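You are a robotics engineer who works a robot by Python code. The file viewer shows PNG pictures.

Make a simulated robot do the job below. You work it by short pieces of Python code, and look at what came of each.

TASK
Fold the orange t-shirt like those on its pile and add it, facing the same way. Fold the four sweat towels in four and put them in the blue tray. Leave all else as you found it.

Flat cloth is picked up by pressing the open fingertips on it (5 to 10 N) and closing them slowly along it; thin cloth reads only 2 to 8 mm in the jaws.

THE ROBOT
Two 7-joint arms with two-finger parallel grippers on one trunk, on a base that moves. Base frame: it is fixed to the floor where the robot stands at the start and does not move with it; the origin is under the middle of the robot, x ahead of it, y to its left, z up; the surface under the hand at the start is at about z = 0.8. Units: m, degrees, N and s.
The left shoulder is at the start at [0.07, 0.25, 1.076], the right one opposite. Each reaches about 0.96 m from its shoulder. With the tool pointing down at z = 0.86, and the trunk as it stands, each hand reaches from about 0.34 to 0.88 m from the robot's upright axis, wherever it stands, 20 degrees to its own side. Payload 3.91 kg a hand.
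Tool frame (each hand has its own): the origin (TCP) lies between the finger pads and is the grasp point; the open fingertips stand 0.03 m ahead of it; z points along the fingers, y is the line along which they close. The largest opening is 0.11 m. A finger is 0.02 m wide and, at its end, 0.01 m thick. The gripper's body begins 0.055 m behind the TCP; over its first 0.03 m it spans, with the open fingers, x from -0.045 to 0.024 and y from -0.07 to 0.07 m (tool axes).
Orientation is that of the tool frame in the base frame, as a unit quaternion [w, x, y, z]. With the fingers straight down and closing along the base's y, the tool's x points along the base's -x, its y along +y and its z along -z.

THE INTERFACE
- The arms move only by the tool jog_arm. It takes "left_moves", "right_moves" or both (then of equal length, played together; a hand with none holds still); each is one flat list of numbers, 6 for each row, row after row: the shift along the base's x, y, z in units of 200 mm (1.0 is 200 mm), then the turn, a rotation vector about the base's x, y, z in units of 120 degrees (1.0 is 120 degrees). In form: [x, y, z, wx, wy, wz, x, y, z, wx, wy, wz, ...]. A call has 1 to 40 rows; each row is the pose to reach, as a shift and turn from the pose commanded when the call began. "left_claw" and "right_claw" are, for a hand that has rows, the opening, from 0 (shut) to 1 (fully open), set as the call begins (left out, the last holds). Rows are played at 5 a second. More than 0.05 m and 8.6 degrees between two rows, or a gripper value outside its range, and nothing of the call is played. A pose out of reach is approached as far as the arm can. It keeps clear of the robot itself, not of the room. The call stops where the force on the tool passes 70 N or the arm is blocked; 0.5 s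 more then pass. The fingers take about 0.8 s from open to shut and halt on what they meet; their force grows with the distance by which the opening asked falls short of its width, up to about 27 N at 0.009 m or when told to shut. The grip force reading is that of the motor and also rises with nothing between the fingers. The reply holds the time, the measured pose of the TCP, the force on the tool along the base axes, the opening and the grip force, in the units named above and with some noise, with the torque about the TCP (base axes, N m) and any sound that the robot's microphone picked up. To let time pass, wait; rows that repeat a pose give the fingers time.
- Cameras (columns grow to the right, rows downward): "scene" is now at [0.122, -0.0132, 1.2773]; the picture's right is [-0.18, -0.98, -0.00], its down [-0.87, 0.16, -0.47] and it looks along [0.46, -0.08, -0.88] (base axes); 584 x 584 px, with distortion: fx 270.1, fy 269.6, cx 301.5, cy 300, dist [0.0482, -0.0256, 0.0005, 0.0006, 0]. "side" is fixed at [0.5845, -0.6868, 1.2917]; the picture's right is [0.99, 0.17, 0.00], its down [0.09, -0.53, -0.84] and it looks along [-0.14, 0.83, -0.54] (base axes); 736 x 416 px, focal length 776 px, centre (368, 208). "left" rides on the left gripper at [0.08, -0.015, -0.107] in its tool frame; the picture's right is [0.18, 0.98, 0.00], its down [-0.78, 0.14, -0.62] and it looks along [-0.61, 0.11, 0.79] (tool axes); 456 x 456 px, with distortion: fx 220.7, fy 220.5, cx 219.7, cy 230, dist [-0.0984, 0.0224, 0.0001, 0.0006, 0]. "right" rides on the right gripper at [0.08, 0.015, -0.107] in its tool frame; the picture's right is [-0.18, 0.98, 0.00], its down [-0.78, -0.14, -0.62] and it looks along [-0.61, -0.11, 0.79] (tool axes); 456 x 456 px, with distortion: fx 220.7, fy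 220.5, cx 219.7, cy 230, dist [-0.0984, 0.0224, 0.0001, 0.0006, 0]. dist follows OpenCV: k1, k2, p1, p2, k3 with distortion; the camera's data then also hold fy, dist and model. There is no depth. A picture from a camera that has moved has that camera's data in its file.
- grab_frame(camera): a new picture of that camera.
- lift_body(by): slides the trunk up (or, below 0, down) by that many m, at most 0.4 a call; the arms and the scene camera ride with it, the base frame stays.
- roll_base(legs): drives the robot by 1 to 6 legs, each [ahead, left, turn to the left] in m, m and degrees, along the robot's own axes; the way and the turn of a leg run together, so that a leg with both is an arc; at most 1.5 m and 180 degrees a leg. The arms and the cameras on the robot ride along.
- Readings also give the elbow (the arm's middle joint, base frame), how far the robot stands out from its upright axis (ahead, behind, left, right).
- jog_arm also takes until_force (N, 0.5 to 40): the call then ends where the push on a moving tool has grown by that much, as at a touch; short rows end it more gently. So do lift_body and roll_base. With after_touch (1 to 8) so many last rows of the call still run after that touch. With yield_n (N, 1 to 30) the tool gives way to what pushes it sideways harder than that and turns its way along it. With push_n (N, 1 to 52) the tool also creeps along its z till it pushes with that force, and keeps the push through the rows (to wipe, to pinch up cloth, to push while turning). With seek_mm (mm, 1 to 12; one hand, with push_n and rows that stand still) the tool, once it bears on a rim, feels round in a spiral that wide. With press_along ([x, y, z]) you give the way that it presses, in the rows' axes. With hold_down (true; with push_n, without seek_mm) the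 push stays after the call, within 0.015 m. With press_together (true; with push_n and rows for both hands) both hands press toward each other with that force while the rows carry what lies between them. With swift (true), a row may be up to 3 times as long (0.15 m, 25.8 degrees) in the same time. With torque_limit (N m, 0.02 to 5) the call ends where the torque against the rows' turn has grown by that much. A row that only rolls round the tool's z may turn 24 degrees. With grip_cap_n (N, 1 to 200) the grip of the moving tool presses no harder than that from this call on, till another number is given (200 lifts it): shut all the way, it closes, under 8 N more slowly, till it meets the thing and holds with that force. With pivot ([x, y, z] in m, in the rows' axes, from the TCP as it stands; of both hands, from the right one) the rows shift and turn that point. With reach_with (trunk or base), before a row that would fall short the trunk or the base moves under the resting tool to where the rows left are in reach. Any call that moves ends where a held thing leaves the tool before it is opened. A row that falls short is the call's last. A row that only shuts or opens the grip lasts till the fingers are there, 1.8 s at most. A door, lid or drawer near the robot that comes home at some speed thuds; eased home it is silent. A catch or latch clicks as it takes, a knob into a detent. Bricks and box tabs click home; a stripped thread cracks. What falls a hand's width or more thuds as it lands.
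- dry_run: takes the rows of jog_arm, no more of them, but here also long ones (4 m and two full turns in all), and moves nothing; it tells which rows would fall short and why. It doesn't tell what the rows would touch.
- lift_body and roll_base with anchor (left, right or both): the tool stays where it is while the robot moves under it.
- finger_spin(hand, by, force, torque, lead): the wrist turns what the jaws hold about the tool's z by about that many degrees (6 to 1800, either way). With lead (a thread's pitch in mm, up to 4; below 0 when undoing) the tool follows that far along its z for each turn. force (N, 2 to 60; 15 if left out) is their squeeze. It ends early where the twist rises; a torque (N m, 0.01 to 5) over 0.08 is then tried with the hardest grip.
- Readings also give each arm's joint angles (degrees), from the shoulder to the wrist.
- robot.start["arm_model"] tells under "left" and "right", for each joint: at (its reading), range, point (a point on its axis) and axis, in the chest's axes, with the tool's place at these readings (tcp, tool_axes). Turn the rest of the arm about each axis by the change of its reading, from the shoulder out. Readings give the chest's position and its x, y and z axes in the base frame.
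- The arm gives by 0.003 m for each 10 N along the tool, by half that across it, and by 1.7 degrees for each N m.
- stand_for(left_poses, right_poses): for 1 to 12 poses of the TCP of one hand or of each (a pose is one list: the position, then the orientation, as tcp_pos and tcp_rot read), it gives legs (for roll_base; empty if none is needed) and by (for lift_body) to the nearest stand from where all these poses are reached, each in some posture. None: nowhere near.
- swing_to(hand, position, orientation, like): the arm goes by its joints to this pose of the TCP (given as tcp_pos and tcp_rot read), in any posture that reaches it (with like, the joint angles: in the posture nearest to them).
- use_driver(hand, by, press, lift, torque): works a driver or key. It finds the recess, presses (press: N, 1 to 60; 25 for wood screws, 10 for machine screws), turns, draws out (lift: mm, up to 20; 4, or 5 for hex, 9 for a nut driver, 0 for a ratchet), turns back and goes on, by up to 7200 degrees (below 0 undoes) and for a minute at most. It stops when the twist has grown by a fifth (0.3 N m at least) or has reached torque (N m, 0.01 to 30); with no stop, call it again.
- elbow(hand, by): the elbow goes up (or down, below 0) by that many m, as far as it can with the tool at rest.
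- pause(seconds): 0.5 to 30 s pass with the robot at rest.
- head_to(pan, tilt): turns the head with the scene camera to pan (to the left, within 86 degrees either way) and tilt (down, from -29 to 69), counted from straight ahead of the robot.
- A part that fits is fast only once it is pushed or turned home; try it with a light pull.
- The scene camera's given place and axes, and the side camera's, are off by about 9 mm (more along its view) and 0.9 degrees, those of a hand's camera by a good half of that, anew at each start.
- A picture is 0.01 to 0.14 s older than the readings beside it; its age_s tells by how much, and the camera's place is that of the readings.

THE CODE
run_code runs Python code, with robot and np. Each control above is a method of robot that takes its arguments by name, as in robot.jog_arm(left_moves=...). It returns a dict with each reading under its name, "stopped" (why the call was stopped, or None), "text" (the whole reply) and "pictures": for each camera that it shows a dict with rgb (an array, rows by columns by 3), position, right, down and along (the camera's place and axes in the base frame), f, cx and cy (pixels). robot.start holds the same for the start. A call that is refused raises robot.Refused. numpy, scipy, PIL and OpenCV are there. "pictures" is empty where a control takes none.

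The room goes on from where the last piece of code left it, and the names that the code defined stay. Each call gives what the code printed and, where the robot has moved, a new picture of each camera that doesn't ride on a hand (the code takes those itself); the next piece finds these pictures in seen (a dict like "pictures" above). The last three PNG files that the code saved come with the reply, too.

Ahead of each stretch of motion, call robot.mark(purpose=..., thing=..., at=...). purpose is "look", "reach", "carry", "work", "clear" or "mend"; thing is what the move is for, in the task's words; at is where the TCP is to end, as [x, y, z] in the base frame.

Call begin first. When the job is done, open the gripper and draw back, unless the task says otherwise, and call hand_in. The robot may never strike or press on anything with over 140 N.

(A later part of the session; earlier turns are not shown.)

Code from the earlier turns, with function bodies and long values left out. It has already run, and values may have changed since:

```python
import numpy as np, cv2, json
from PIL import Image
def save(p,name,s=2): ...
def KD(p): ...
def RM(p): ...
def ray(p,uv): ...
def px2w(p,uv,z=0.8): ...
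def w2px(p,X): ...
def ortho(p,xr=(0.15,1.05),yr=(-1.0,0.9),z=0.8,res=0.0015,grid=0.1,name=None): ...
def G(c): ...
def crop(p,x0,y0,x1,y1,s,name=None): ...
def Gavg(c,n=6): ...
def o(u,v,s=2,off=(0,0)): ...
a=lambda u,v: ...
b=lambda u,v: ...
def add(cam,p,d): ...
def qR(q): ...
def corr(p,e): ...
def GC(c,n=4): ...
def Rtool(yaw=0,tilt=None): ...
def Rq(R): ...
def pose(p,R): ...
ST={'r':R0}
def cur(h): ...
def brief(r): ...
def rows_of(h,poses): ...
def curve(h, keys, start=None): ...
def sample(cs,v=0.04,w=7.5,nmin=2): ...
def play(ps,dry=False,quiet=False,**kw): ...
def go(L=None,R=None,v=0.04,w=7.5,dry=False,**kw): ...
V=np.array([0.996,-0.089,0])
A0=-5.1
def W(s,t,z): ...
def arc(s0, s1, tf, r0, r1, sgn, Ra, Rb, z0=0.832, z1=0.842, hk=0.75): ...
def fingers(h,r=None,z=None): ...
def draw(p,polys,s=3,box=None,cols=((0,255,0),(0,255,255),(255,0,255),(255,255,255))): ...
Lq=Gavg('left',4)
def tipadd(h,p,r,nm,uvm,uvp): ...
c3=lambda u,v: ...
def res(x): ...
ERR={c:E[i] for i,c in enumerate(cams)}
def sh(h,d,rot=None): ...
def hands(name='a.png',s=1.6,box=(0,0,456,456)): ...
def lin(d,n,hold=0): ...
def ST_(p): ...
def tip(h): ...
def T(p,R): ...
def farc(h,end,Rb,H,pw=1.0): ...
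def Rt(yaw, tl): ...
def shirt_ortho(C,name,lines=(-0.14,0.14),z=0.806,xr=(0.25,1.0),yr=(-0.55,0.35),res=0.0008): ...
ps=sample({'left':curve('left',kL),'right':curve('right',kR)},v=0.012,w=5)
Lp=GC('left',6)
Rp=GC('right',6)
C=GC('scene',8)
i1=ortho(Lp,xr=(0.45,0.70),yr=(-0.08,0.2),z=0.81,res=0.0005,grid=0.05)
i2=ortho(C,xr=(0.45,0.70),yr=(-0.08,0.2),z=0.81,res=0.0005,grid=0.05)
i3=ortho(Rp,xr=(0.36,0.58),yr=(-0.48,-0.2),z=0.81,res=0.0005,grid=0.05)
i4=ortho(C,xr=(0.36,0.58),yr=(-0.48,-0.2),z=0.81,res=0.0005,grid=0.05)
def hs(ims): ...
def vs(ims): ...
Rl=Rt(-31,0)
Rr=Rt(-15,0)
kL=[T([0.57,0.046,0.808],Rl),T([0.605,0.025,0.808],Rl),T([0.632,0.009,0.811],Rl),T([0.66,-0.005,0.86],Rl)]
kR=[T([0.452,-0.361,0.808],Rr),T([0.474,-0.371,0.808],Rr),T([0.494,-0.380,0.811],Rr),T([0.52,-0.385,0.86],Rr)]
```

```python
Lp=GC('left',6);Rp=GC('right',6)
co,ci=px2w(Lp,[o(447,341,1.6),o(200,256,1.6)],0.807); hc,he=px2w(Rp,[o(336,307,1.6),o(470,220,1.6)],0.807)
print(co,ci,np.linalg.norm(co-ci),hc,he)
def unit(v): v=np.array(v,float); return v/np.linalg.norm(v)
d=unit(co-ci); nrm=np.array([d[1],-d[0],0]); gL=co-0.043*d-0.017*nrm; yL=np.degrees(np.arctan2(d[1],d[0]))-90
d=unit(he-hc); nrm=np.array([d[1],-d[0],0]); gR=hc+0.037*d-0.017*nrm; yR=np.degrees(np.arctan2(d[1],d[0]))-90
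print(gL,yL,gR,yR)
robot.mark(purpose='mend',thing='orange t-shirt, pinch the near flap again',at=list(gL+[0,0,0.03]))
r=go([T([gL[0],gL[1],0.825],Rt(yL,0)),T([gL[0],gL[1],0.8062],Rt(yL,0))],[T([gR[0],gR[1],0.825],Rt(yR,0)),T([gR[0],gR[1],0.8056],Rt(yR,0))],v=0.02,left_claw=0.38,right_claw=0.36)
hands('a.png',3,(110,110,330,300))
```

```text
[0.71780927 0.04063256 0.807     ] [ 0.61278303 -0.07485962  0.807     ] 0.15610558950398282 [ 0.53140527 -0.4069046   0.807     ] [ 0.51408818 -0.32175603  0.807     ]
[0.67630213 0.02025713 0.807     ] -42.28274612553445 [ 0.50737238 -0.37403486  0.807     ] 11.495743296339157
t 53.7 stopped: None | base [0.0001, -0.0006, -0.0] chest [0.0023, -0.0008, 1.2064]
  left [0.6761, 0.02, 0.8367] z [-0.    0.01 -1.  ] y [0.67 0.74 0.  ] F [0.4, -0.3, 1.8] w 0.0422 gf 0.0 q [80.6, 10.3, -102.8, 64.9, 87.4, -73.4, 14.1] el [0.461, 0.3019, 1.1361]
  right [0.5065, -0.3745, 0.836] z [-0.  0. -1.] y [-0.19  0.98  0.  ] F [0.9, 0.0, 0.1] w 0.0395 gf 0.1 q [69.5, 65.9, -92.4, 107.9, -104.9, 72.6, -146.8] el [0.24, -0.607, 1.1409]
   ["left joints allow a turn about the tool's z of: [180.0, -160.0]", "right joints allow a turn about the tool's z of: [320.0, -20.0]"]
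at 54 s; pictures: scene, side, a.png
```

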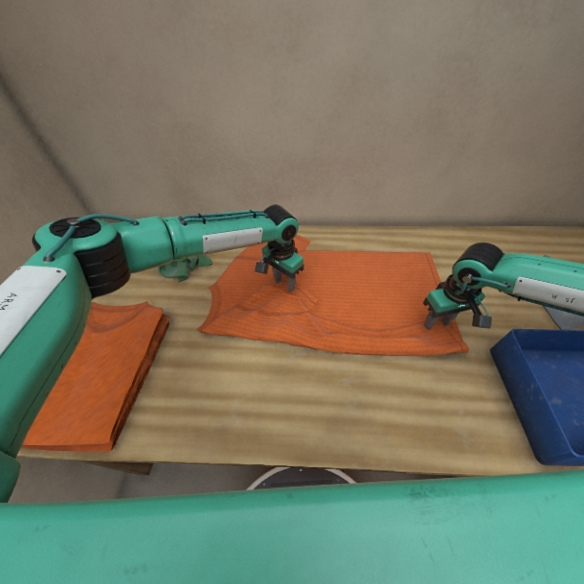

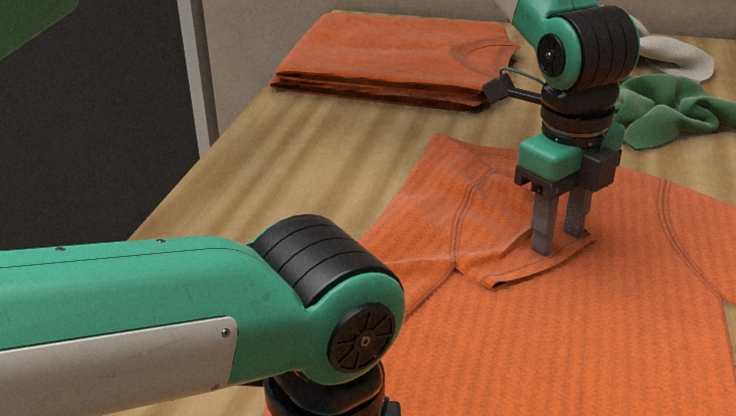

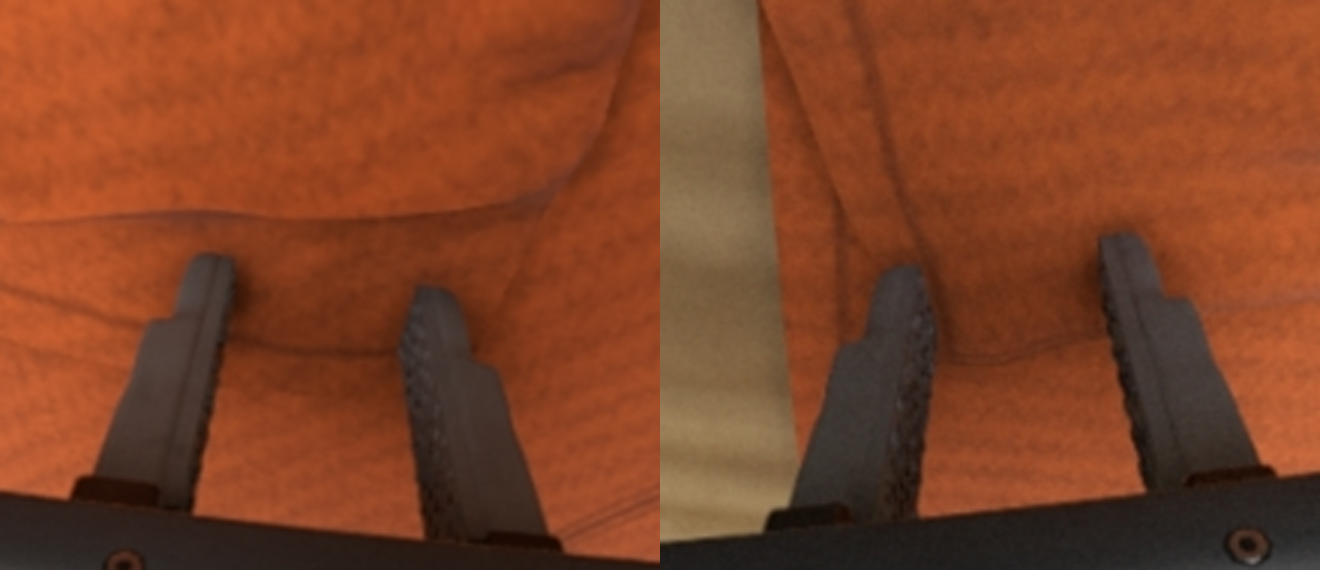

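```python
r=robot.jog_arm(left_moves=lin([0,0,0],12),right_moves=lin([0,0,0],12),left_claw=0,right_claw=0,grip_cap_n=6); ST['r']=r; brief(r)
hands('a.png',3,(110,110,330,300))
```

```text
t 58.7 stopped: None | base [0.0001, -0.0006, -0.0] chest [0.0023, -0.0008, 1.207]
  left [0.6757, 0.0205, 0.8372] z [-0.01 -0.   -1.  ] y [ 0.67  0.74 -0.01] F [0.3, -0.8, 2.4] w 0.0055 gf 6.5 q [80.8, 10.4, -103.1, 65.1, 88.1, -72.9, 13.8] el [0.4609, 0.3031, 1.1381]
  right [0.5064, -0.3747, 0.8363] z [-0.  0. -1.] y [-0.2   0.98  0.  ] F [0.5, -0.1, 0.6] w 0.0048 gf 7.1 q [69.5, 65.9, -92.3, 107.7, -104.6, 72.7, -147.0] el [0.24, -0.607, 1.1409]
   ["left joints allow a turn about the tool's z of: [180.0, -160.0]", "right joints allow a turn about the tool's z of: [320.0, -20.0]"]
at 59 s; pictures: scene, side, a.png
```

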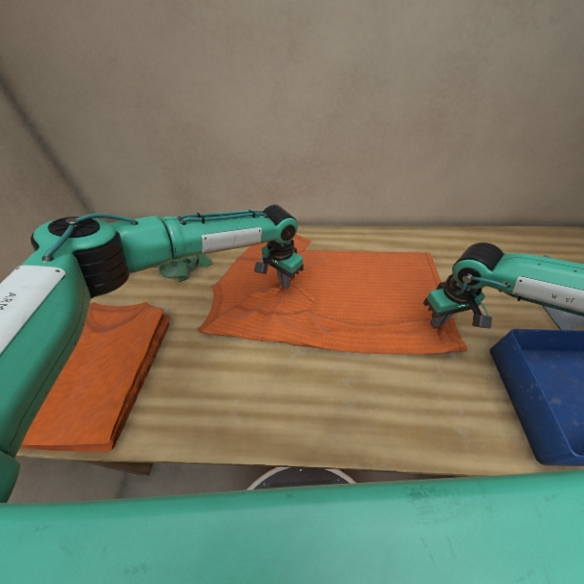

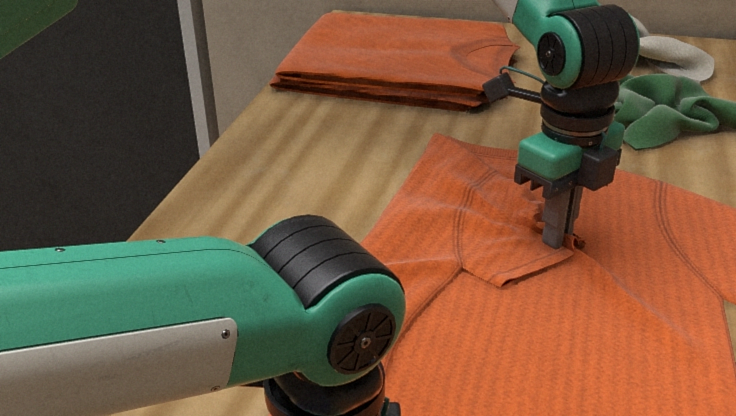

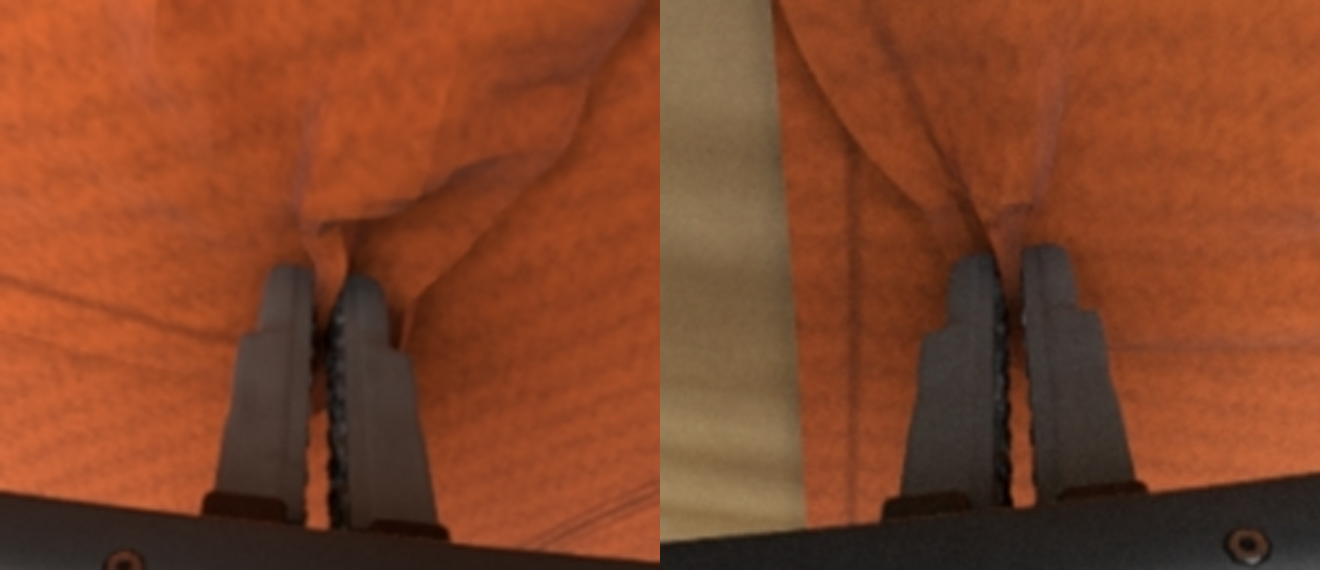

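```python
a_=tip('left');b_=tip('right')
r=go([T(a_+[-0.025,0.008,0.035],Rt(-38,0))],[T(b_+[-0.018,0,0.022],Rt(8,0))],v=0.015,grip_cap_n=14)
hands('a.png',1.6)
save(Gavg('side'),'b.png',2)
```

```text
t 60.2 stopped: None | base [0.0001, -0.0006, -0.0] chest [0.0026, -0.0007, 1.2066]
  left [0.6512, 0.0286, 0.8719] z [ 0.01  0.01 -1.  ] y [0.62 0.79 0.01] F [0.6, -0.3, -0.7] w 0.0048 gf 11.4 q [84.5, 14.4, -103.5, 74.9, 88.1, -74.5, 23.4] el [0.46, 0.3301, 1.1631]
  right [0.4894, -0.3742, 0.8575] z [ 0. -0. -1.] y [-0.14  0.99 -0.  ] F [0.5, -0.4, -0.7] w 0.0044 gf 12.6 q [70.4, 68.5, -91.3, 112.3, -104.6, 74.8, -142.1] el [0.226, -0.6147, 1.15]
   ["left joints allow a turn about the tool's z of: [190.0, -150.0]", "right joints allow a turn about the tool's z of: [310.0, -30.0]"]
at 61 s; pictures: scene, side, a.png, b.png
```

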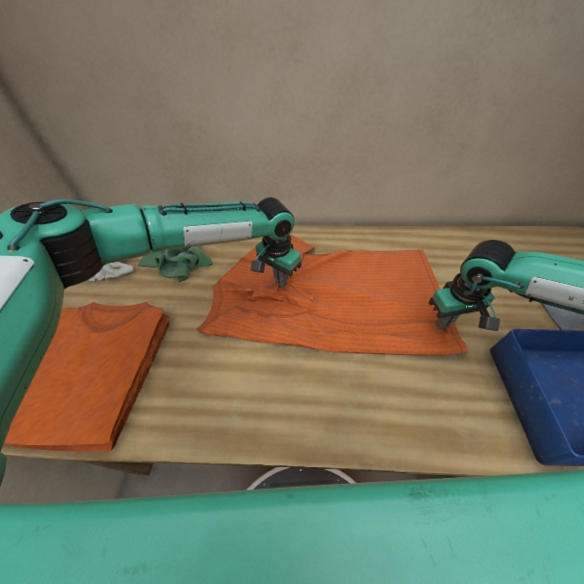

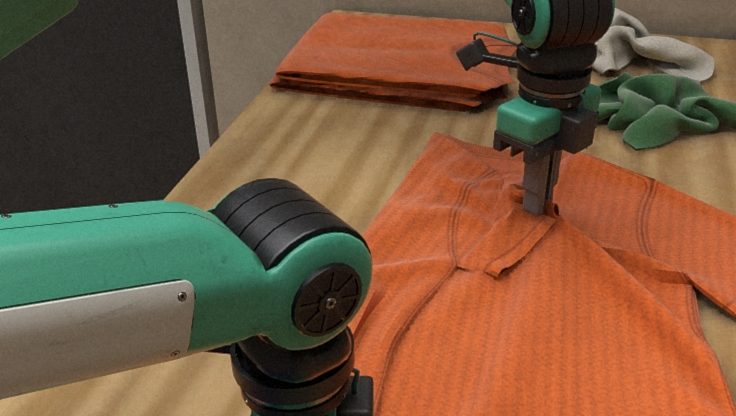

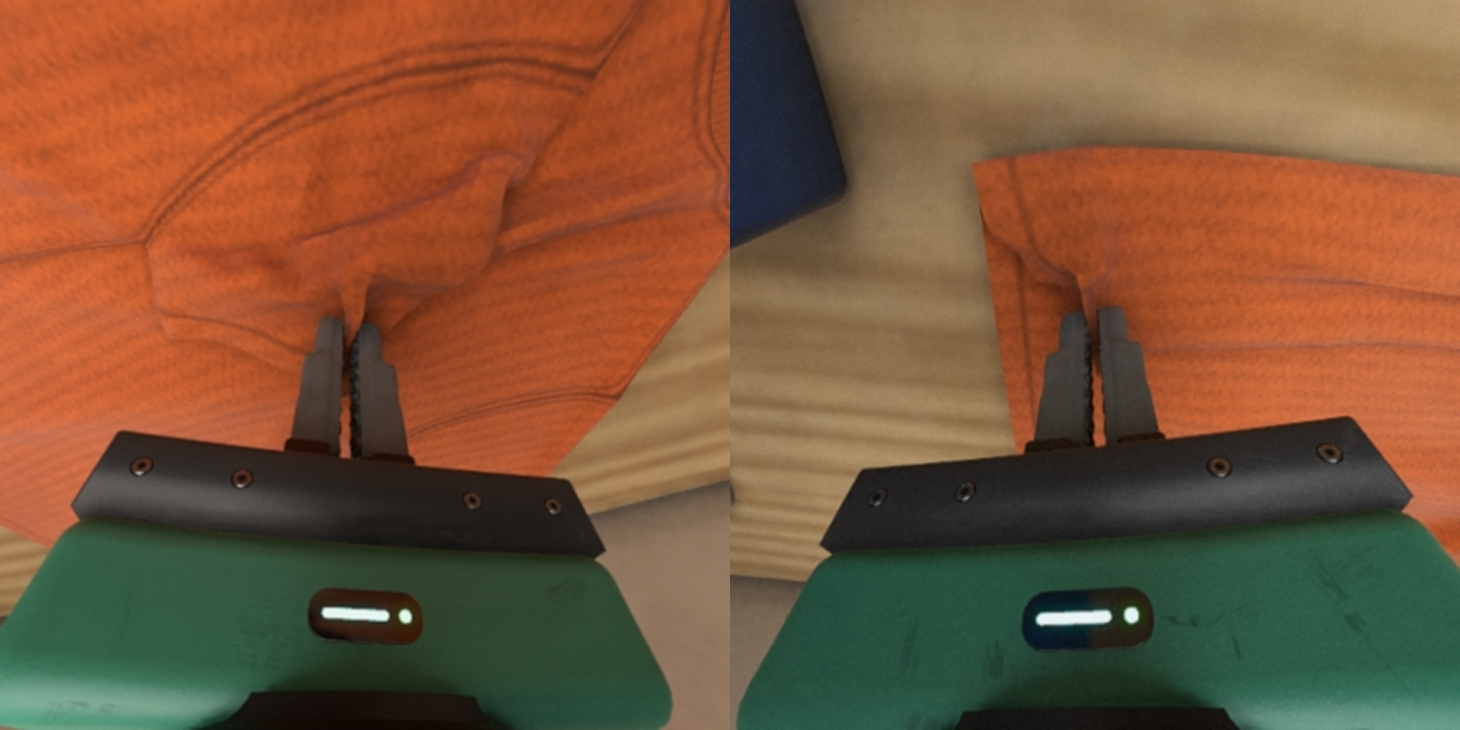

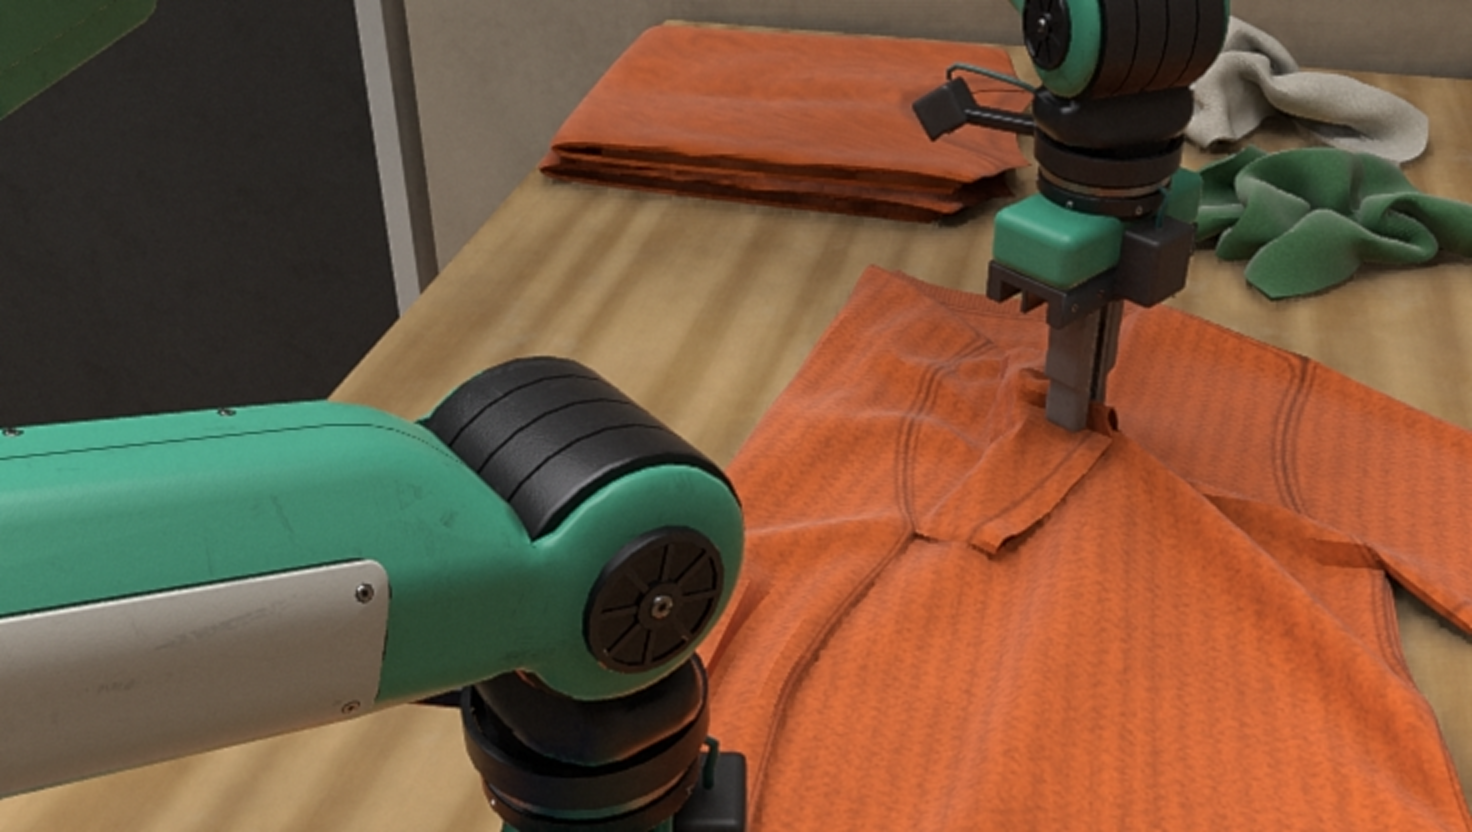

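```python
robot.mark(purpose='mend',thing='orange t-shirt, free the body from the left pinch',at=list(a_+[0,0,0.03]))
go([T(a_+[0.002,-0.001,-0.0008],Rt(yL,0))],v=0.015,quiet=True)
for c in (0.15,0.28,0.42):
    r=robot.jog_arm(left_moves=lin([0,0,0],1),left_claw=c); ST['r']=r
brief(r)
hands('a.png',1.6)
save(Gavg('side'),'b.png',2)
```

```text
t 69.6 stopped: None | base [0.0001, -0.0006, -0.0] chest [0.0026, -0.0009, 1.2062]
  left [0.6765, 0.0197, 0.8382] z [-0. -0. -1.] y [ 0.67  0.74 -0.  ] F [0.3, -0.1, 0.1] w 0.0458 gf 0.0 q [80.8, 10.4, -102.9, 65.2, 87.7, -72.9, 13.9] el [0.4611, 0.3029, 1.138]
  right [0.489, -0.3742, 0.8577] z [ 0. -0. -1.] y [-0.14  0.99 -0.  ] F [0.7, -0.5, -0.3] w 0.0044 gf 13.0 q [70.4, 68.6, -91.3, 112.4, -104.6, 74.8, -142.1] el [0.2249, -0.615, 1.15]
   ["left joints allow a turn about the tool's z of: [180.0, -160.0]"]
at 70 s; pictures: scene, side, a.png, b.png
```

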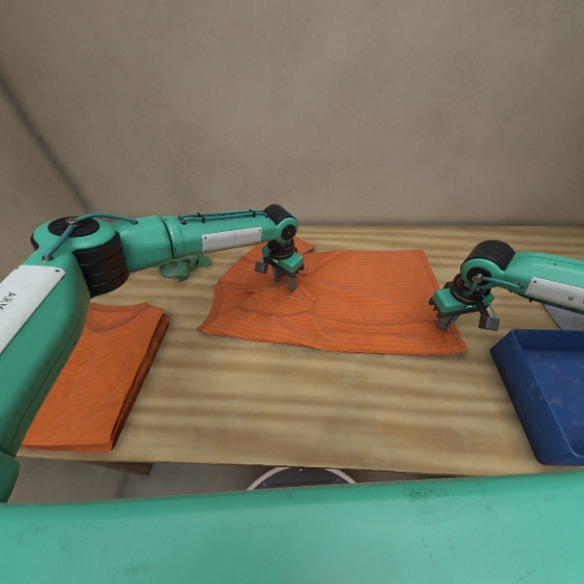

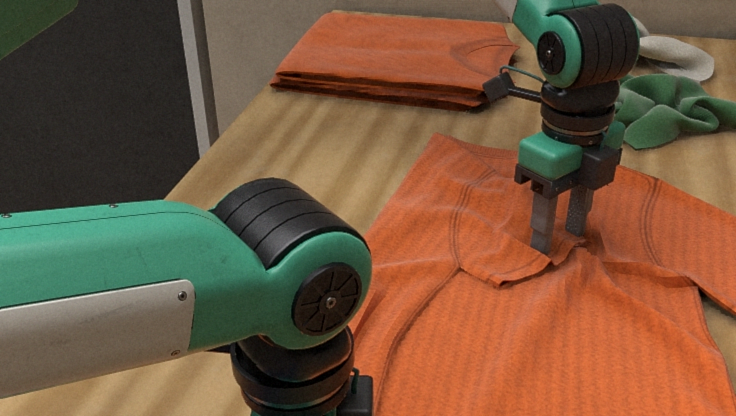

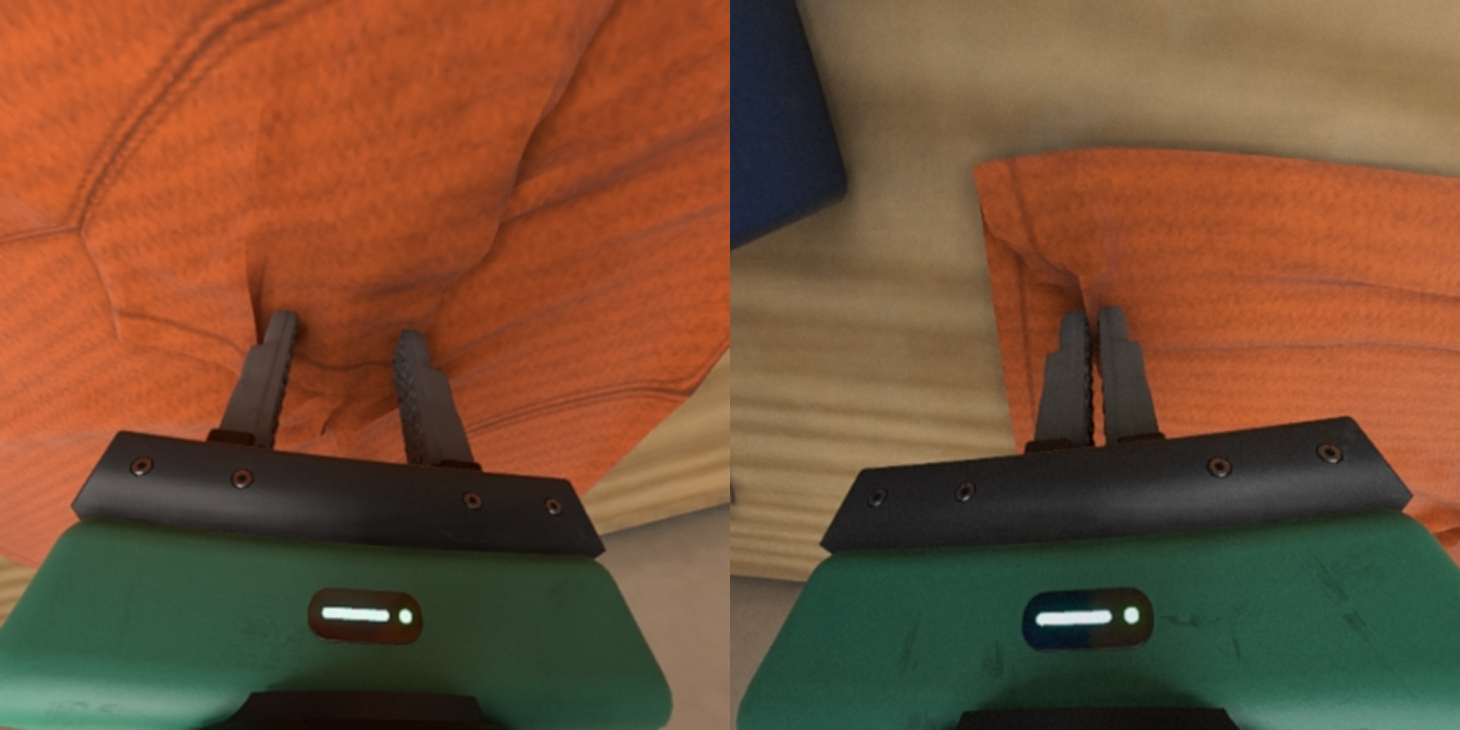

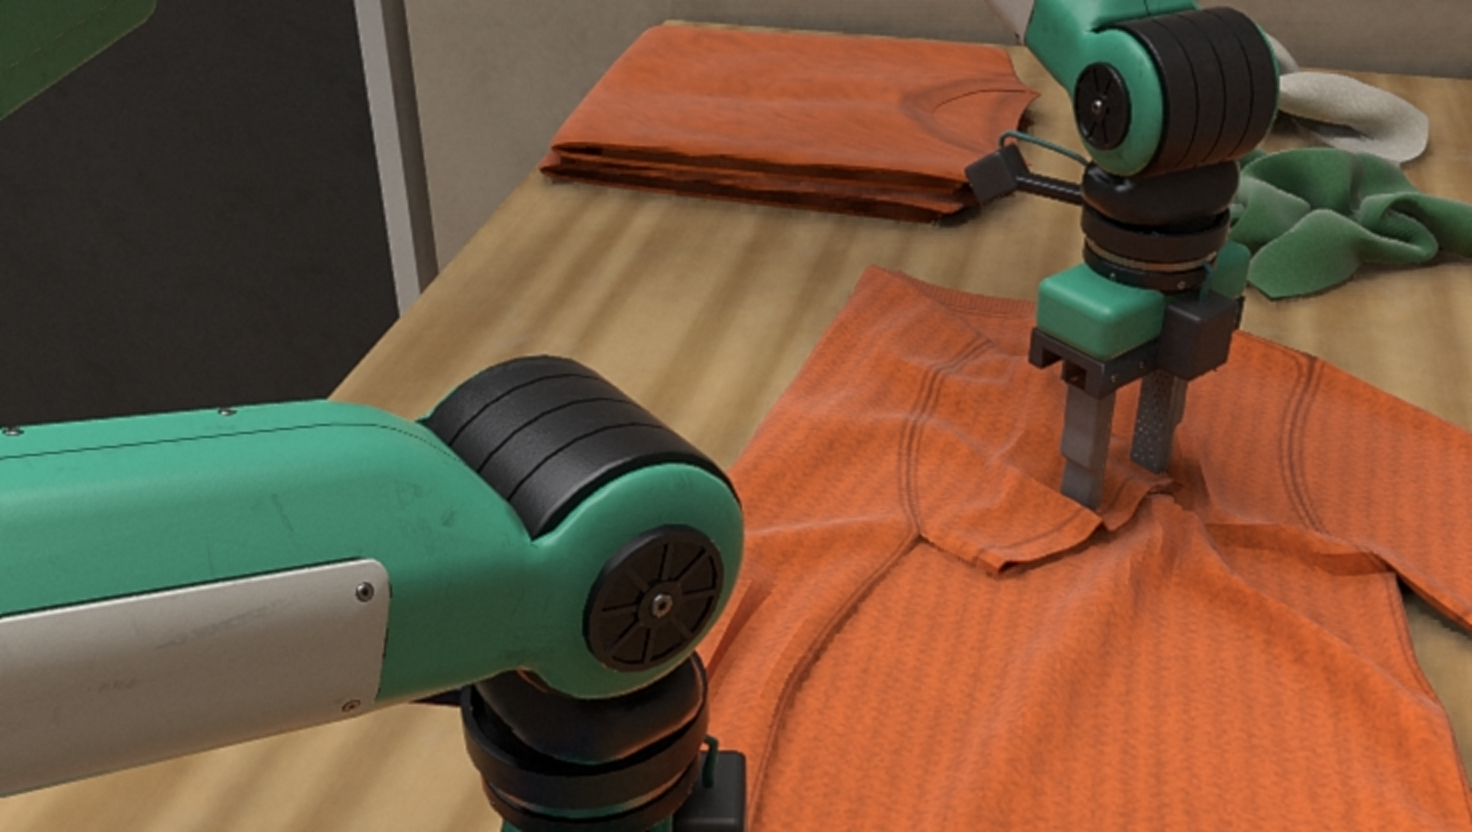

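```python
a2=tip('left'); yv=cur('left')[1].apply([0,1,0]); g=a2-0.046*yv+0.002*np.array([0.74,-0.67,0]); g[2]=0.8092
go([T(a2+[0,0,0.018]-0.005*yv,Rt(yL,0)),T(g+[0,0,0.018]+0.005*yv,Rt(yL,0)),T(g,Rt(yL,0))],v=0.015,left_claw=0.33,quiet=True)
l1=crop(Gavg('left'),110,110,330,300,3)
r=robot.jog_arm(left_moves=lin([0,0,0],8),left_claw=0,grip_cap_n=7); ST['r']=r; brief(r)
Image.fromarray(np.hstack([l1,crop(Gavg('left'),110,110,330,300,3)])).save('a.png')
crop(Gavg('side'),400,130,736,350,4,'b.png')
```

```text
t 75.4 stopped: None | base [0.0001, -0.0006, -0.0] chest [0.0023, -0.0008, 1.2053]
  left [0.648, -0.0165, 0.8376] z [ 0.  0. -1.] y [0.67 0.74 0.  ] F [0.0, 0.3, 0.9] w 0.0027 gf 8.9 q [81.0, 8.2, -103.6, 68.9, 86.5, -72.9, 20.1] el [0.4628, 0.288, 1.1369]
  right [0.4889, -0.3742, 0.8577] z [ 0. -0. -1.] y [-0.14  0.99 -0.  ] F [0.8, -0.6, 0.0] w 0.0044 gf 12.3 q [70.5, 68.6, -91.3, 112.4, -104.5, 74.9, -142.2] el [0.2249, -0.6149, 1.1489]
   ["left joints allow a turn about the tool's z of: [190.0, -150.0]"]
at 75 s; pictures: scene, side, a.png, b.png
```

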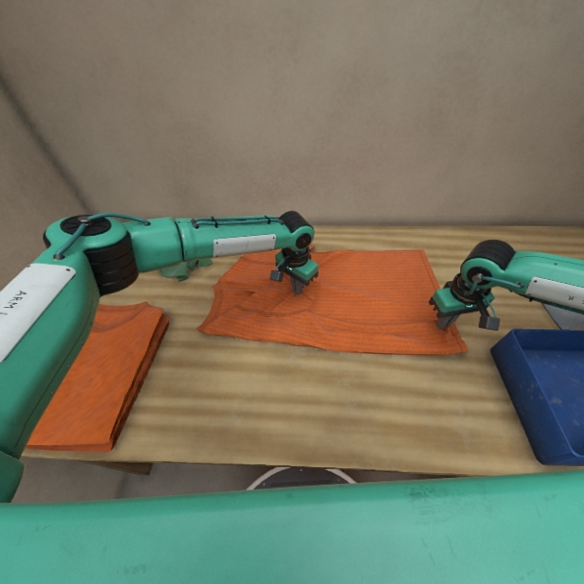

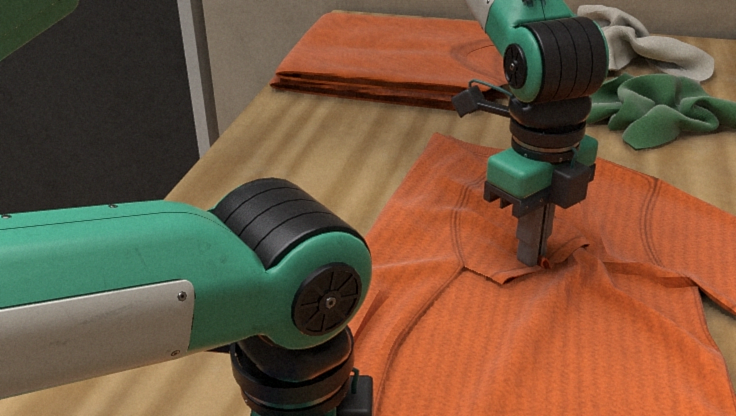

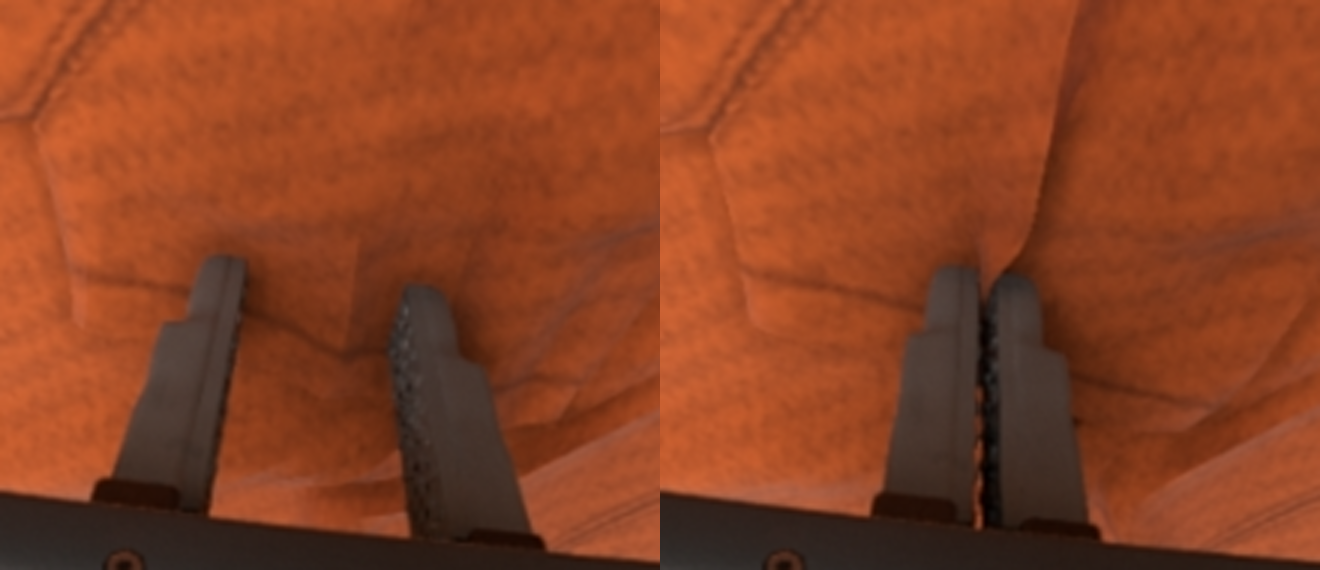

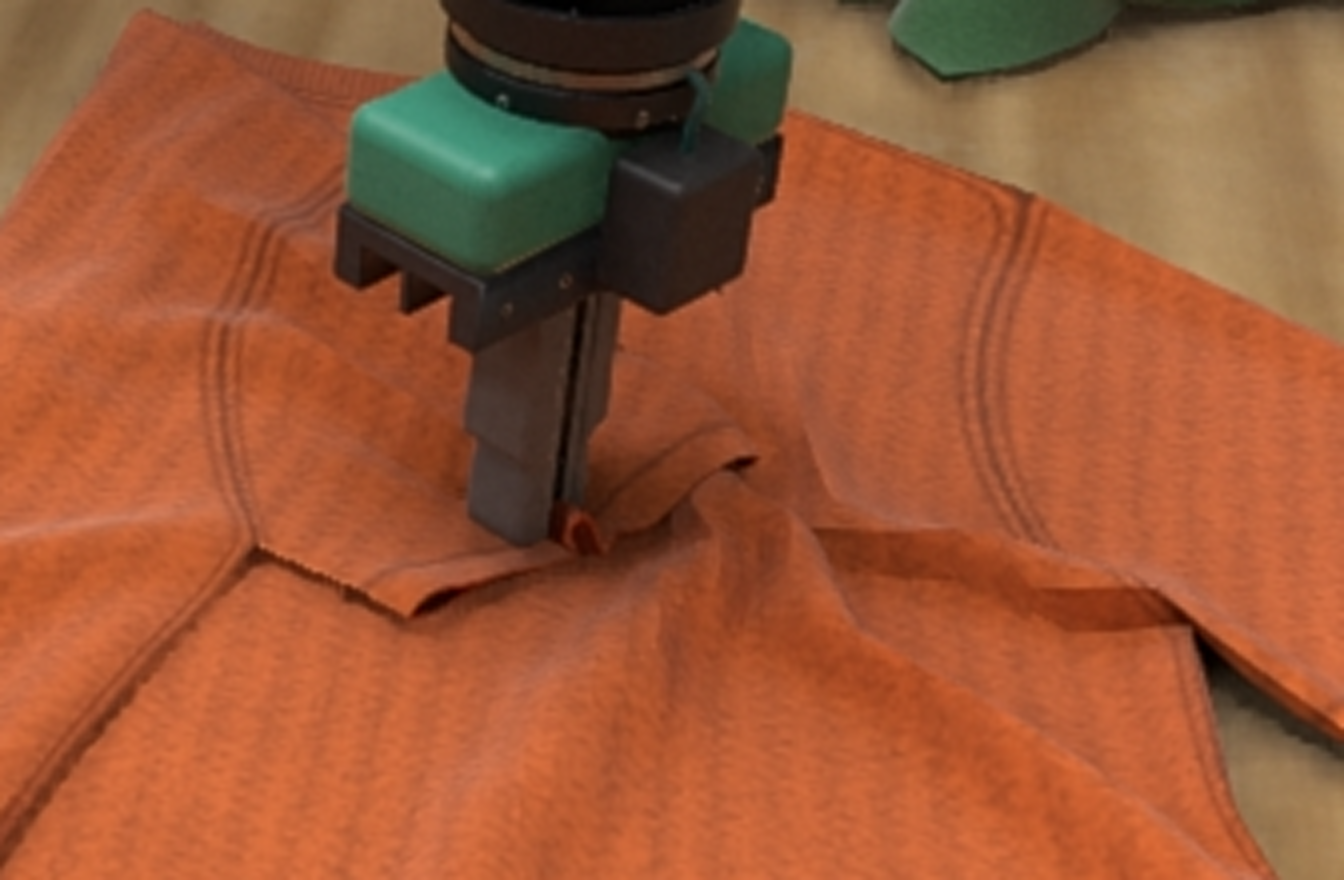

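```python
print(ST_(tip('left')),ST_(tip('right')))
kL=[T(W(0.46,0.02,0.865),Rt(-36,0)),T(W(0.47,-0.10,0.925),Rt(-25,-8)),T(W(0.47,-0.21,0.92),Rt(-12,-15)),T(W(0.468,-0.275,0.875),Rt(-5,-15))]
kR=[T(W(0.05,-0.08,0.848),Rt(4,0)),T(W(0.045,-0.125,0.862),Rt(0,-8)),T(W(0.042,-0.17,0.86),Rt(-5,-15)),T(W(0.04,-0.195,0.845),Rt(-5,-15))]
robot.mark(purpose='mend',thing='orange t-shirt, open the near fold',at=list(kL[-1][0]))
rr_=go(kL,kR,v=0.026,w=6,dry=True)
if 'every row is in reach' in rr_['text']:
    r=go(kL,kR,v=0.026,w=6,grip_cap_n=200)
    hands('a.png'); shirt_ortho(GC('scene'),'b.png',z=0.804)
```

```text
(0.42811514335595463, 0.06623370310751722) (0.0575856869078484, -0.060459296081046686)
DRY 19 every row is in reach
t 79.7 stopped: None | base [0.0001, -0.0006, -0.0] chest [0.0016, -0.0009, 1.2064]
  left [0.3032, 0.0545, 0.9031] z [ 0.26 -0.03 -0.97] y [ 0.09  1.   -0.  ] F [0.7, -0.8, 0.1] w 0.0023 gf 26.4 q [81.6, 20.2, -110.3, 142.1, 53.6, -89.9, 120.6] el [0.4469, 0.3709, 1.143]
  right [0.346, -0.3795, 0.8742] z [ 0.26 -0.02 -0.97] y [ 0.08  1.   -0.  ] F [0.6, 0.2, -0.4] w 0.004 gf 27.6 q [61.5, 89.7, -94.7, 140.8, -131.6, 63.3, -113.2] el [0.089, -0.6498, 1.194]
   ["left joints allow a turn about the tool's z of: [230.0, -70.0]", "right joints allow a turn about the tool's z of: [280.0, -50.0]"]
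at 80 s; pictures: scene, side, a.png, b.png
```

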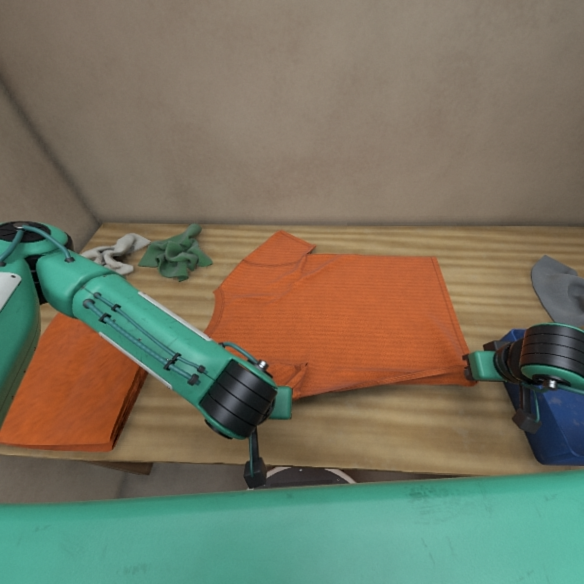

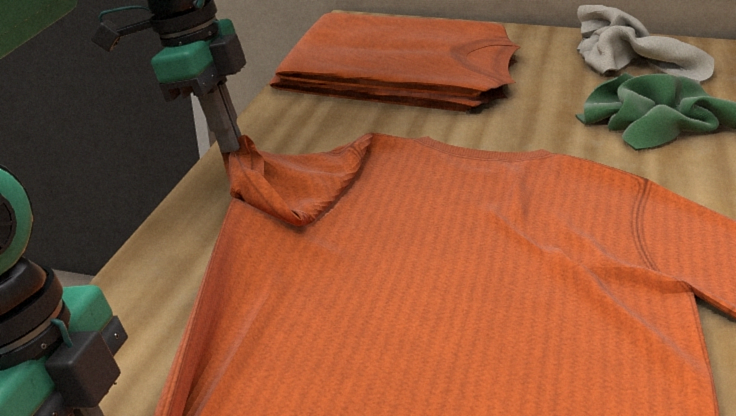

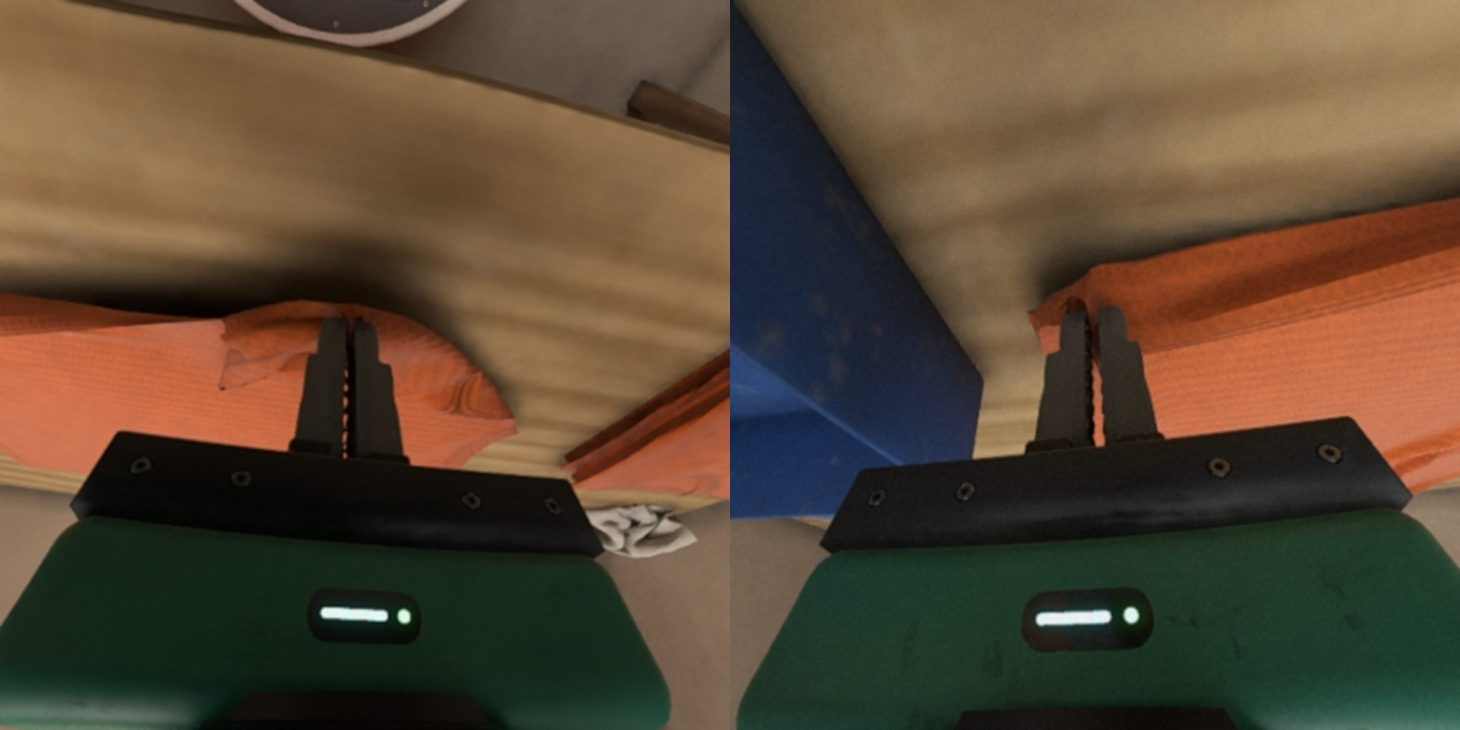

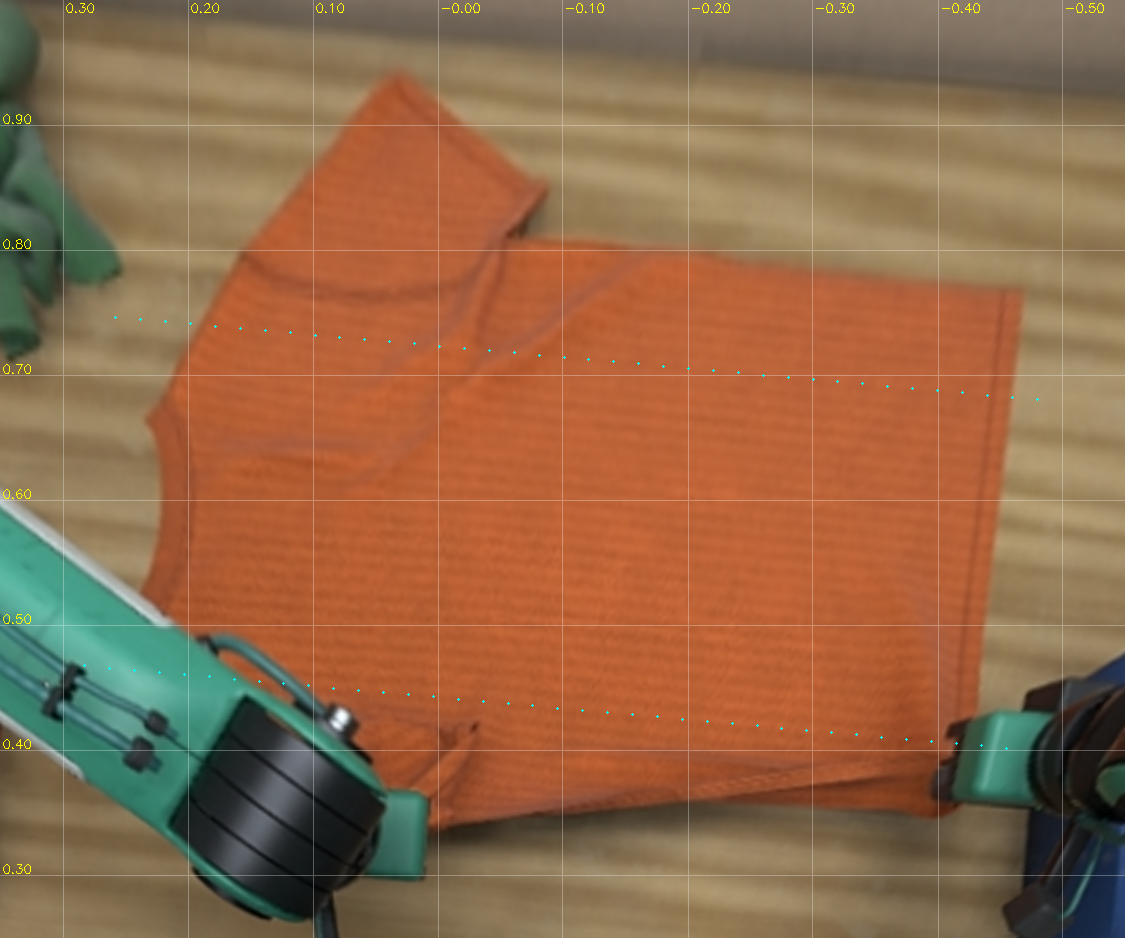

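```python
print('column foot',px2w(corr(Lq,ERR['left']),[(272,3),(262,1),(285,1)],0.26))
robot.mark(purpose='work',thing='orange t-shirt, draw it nearer and smooth',at=list(cur('left')[0]-0.11*V))
r=robot.roll_base(legs=[[-0.11,0.01,0]]); ST['r']=r; brief(r)
hands('a.png'); shirt_ortho(GC('scene'),'b.png',z=0.804,xr=(0.15,0.9),lines=())
```

```text
column foot [[ 0.00123985  0.03962586  0.26      ]
 [ 0.01332667  0.01884073  0.26      ]
 [-0.02038367  0.06088125  0.26      ]]
t 81.0 stopped: None | base [-0.1113, 0.0116, -0.1] chest [-0.1126, 0.0091, 1.2063]
  left [0.1905, 0.0646, 0.9048] z [ 0.26 -0.03 -0.96] y [ 0.09  1.   -0.  ] F [0.0, -0.7, 0.1] w 0.0023 gf 26.8 q [81.7, 20.2, -110.3, 142.1, 53.5, -89.9, 120.6] el [0.3369, 0.3811, 1.1441]
  right [0.2328, -0.3691, 0.8756] z [ 0.26 -0.02 -0.97] y [ 0.09  1.   -0.  ] F [-0.5, 0.0, 0.3] w 0.004 gf 27.5 q [61.5, 89.7, -94.8, 140.9, -131.8, 63.3, -113.2] el [-0.021, -0.64, 1.1941]
at 82 s; pictures: scene, side, a.png, b.png
```

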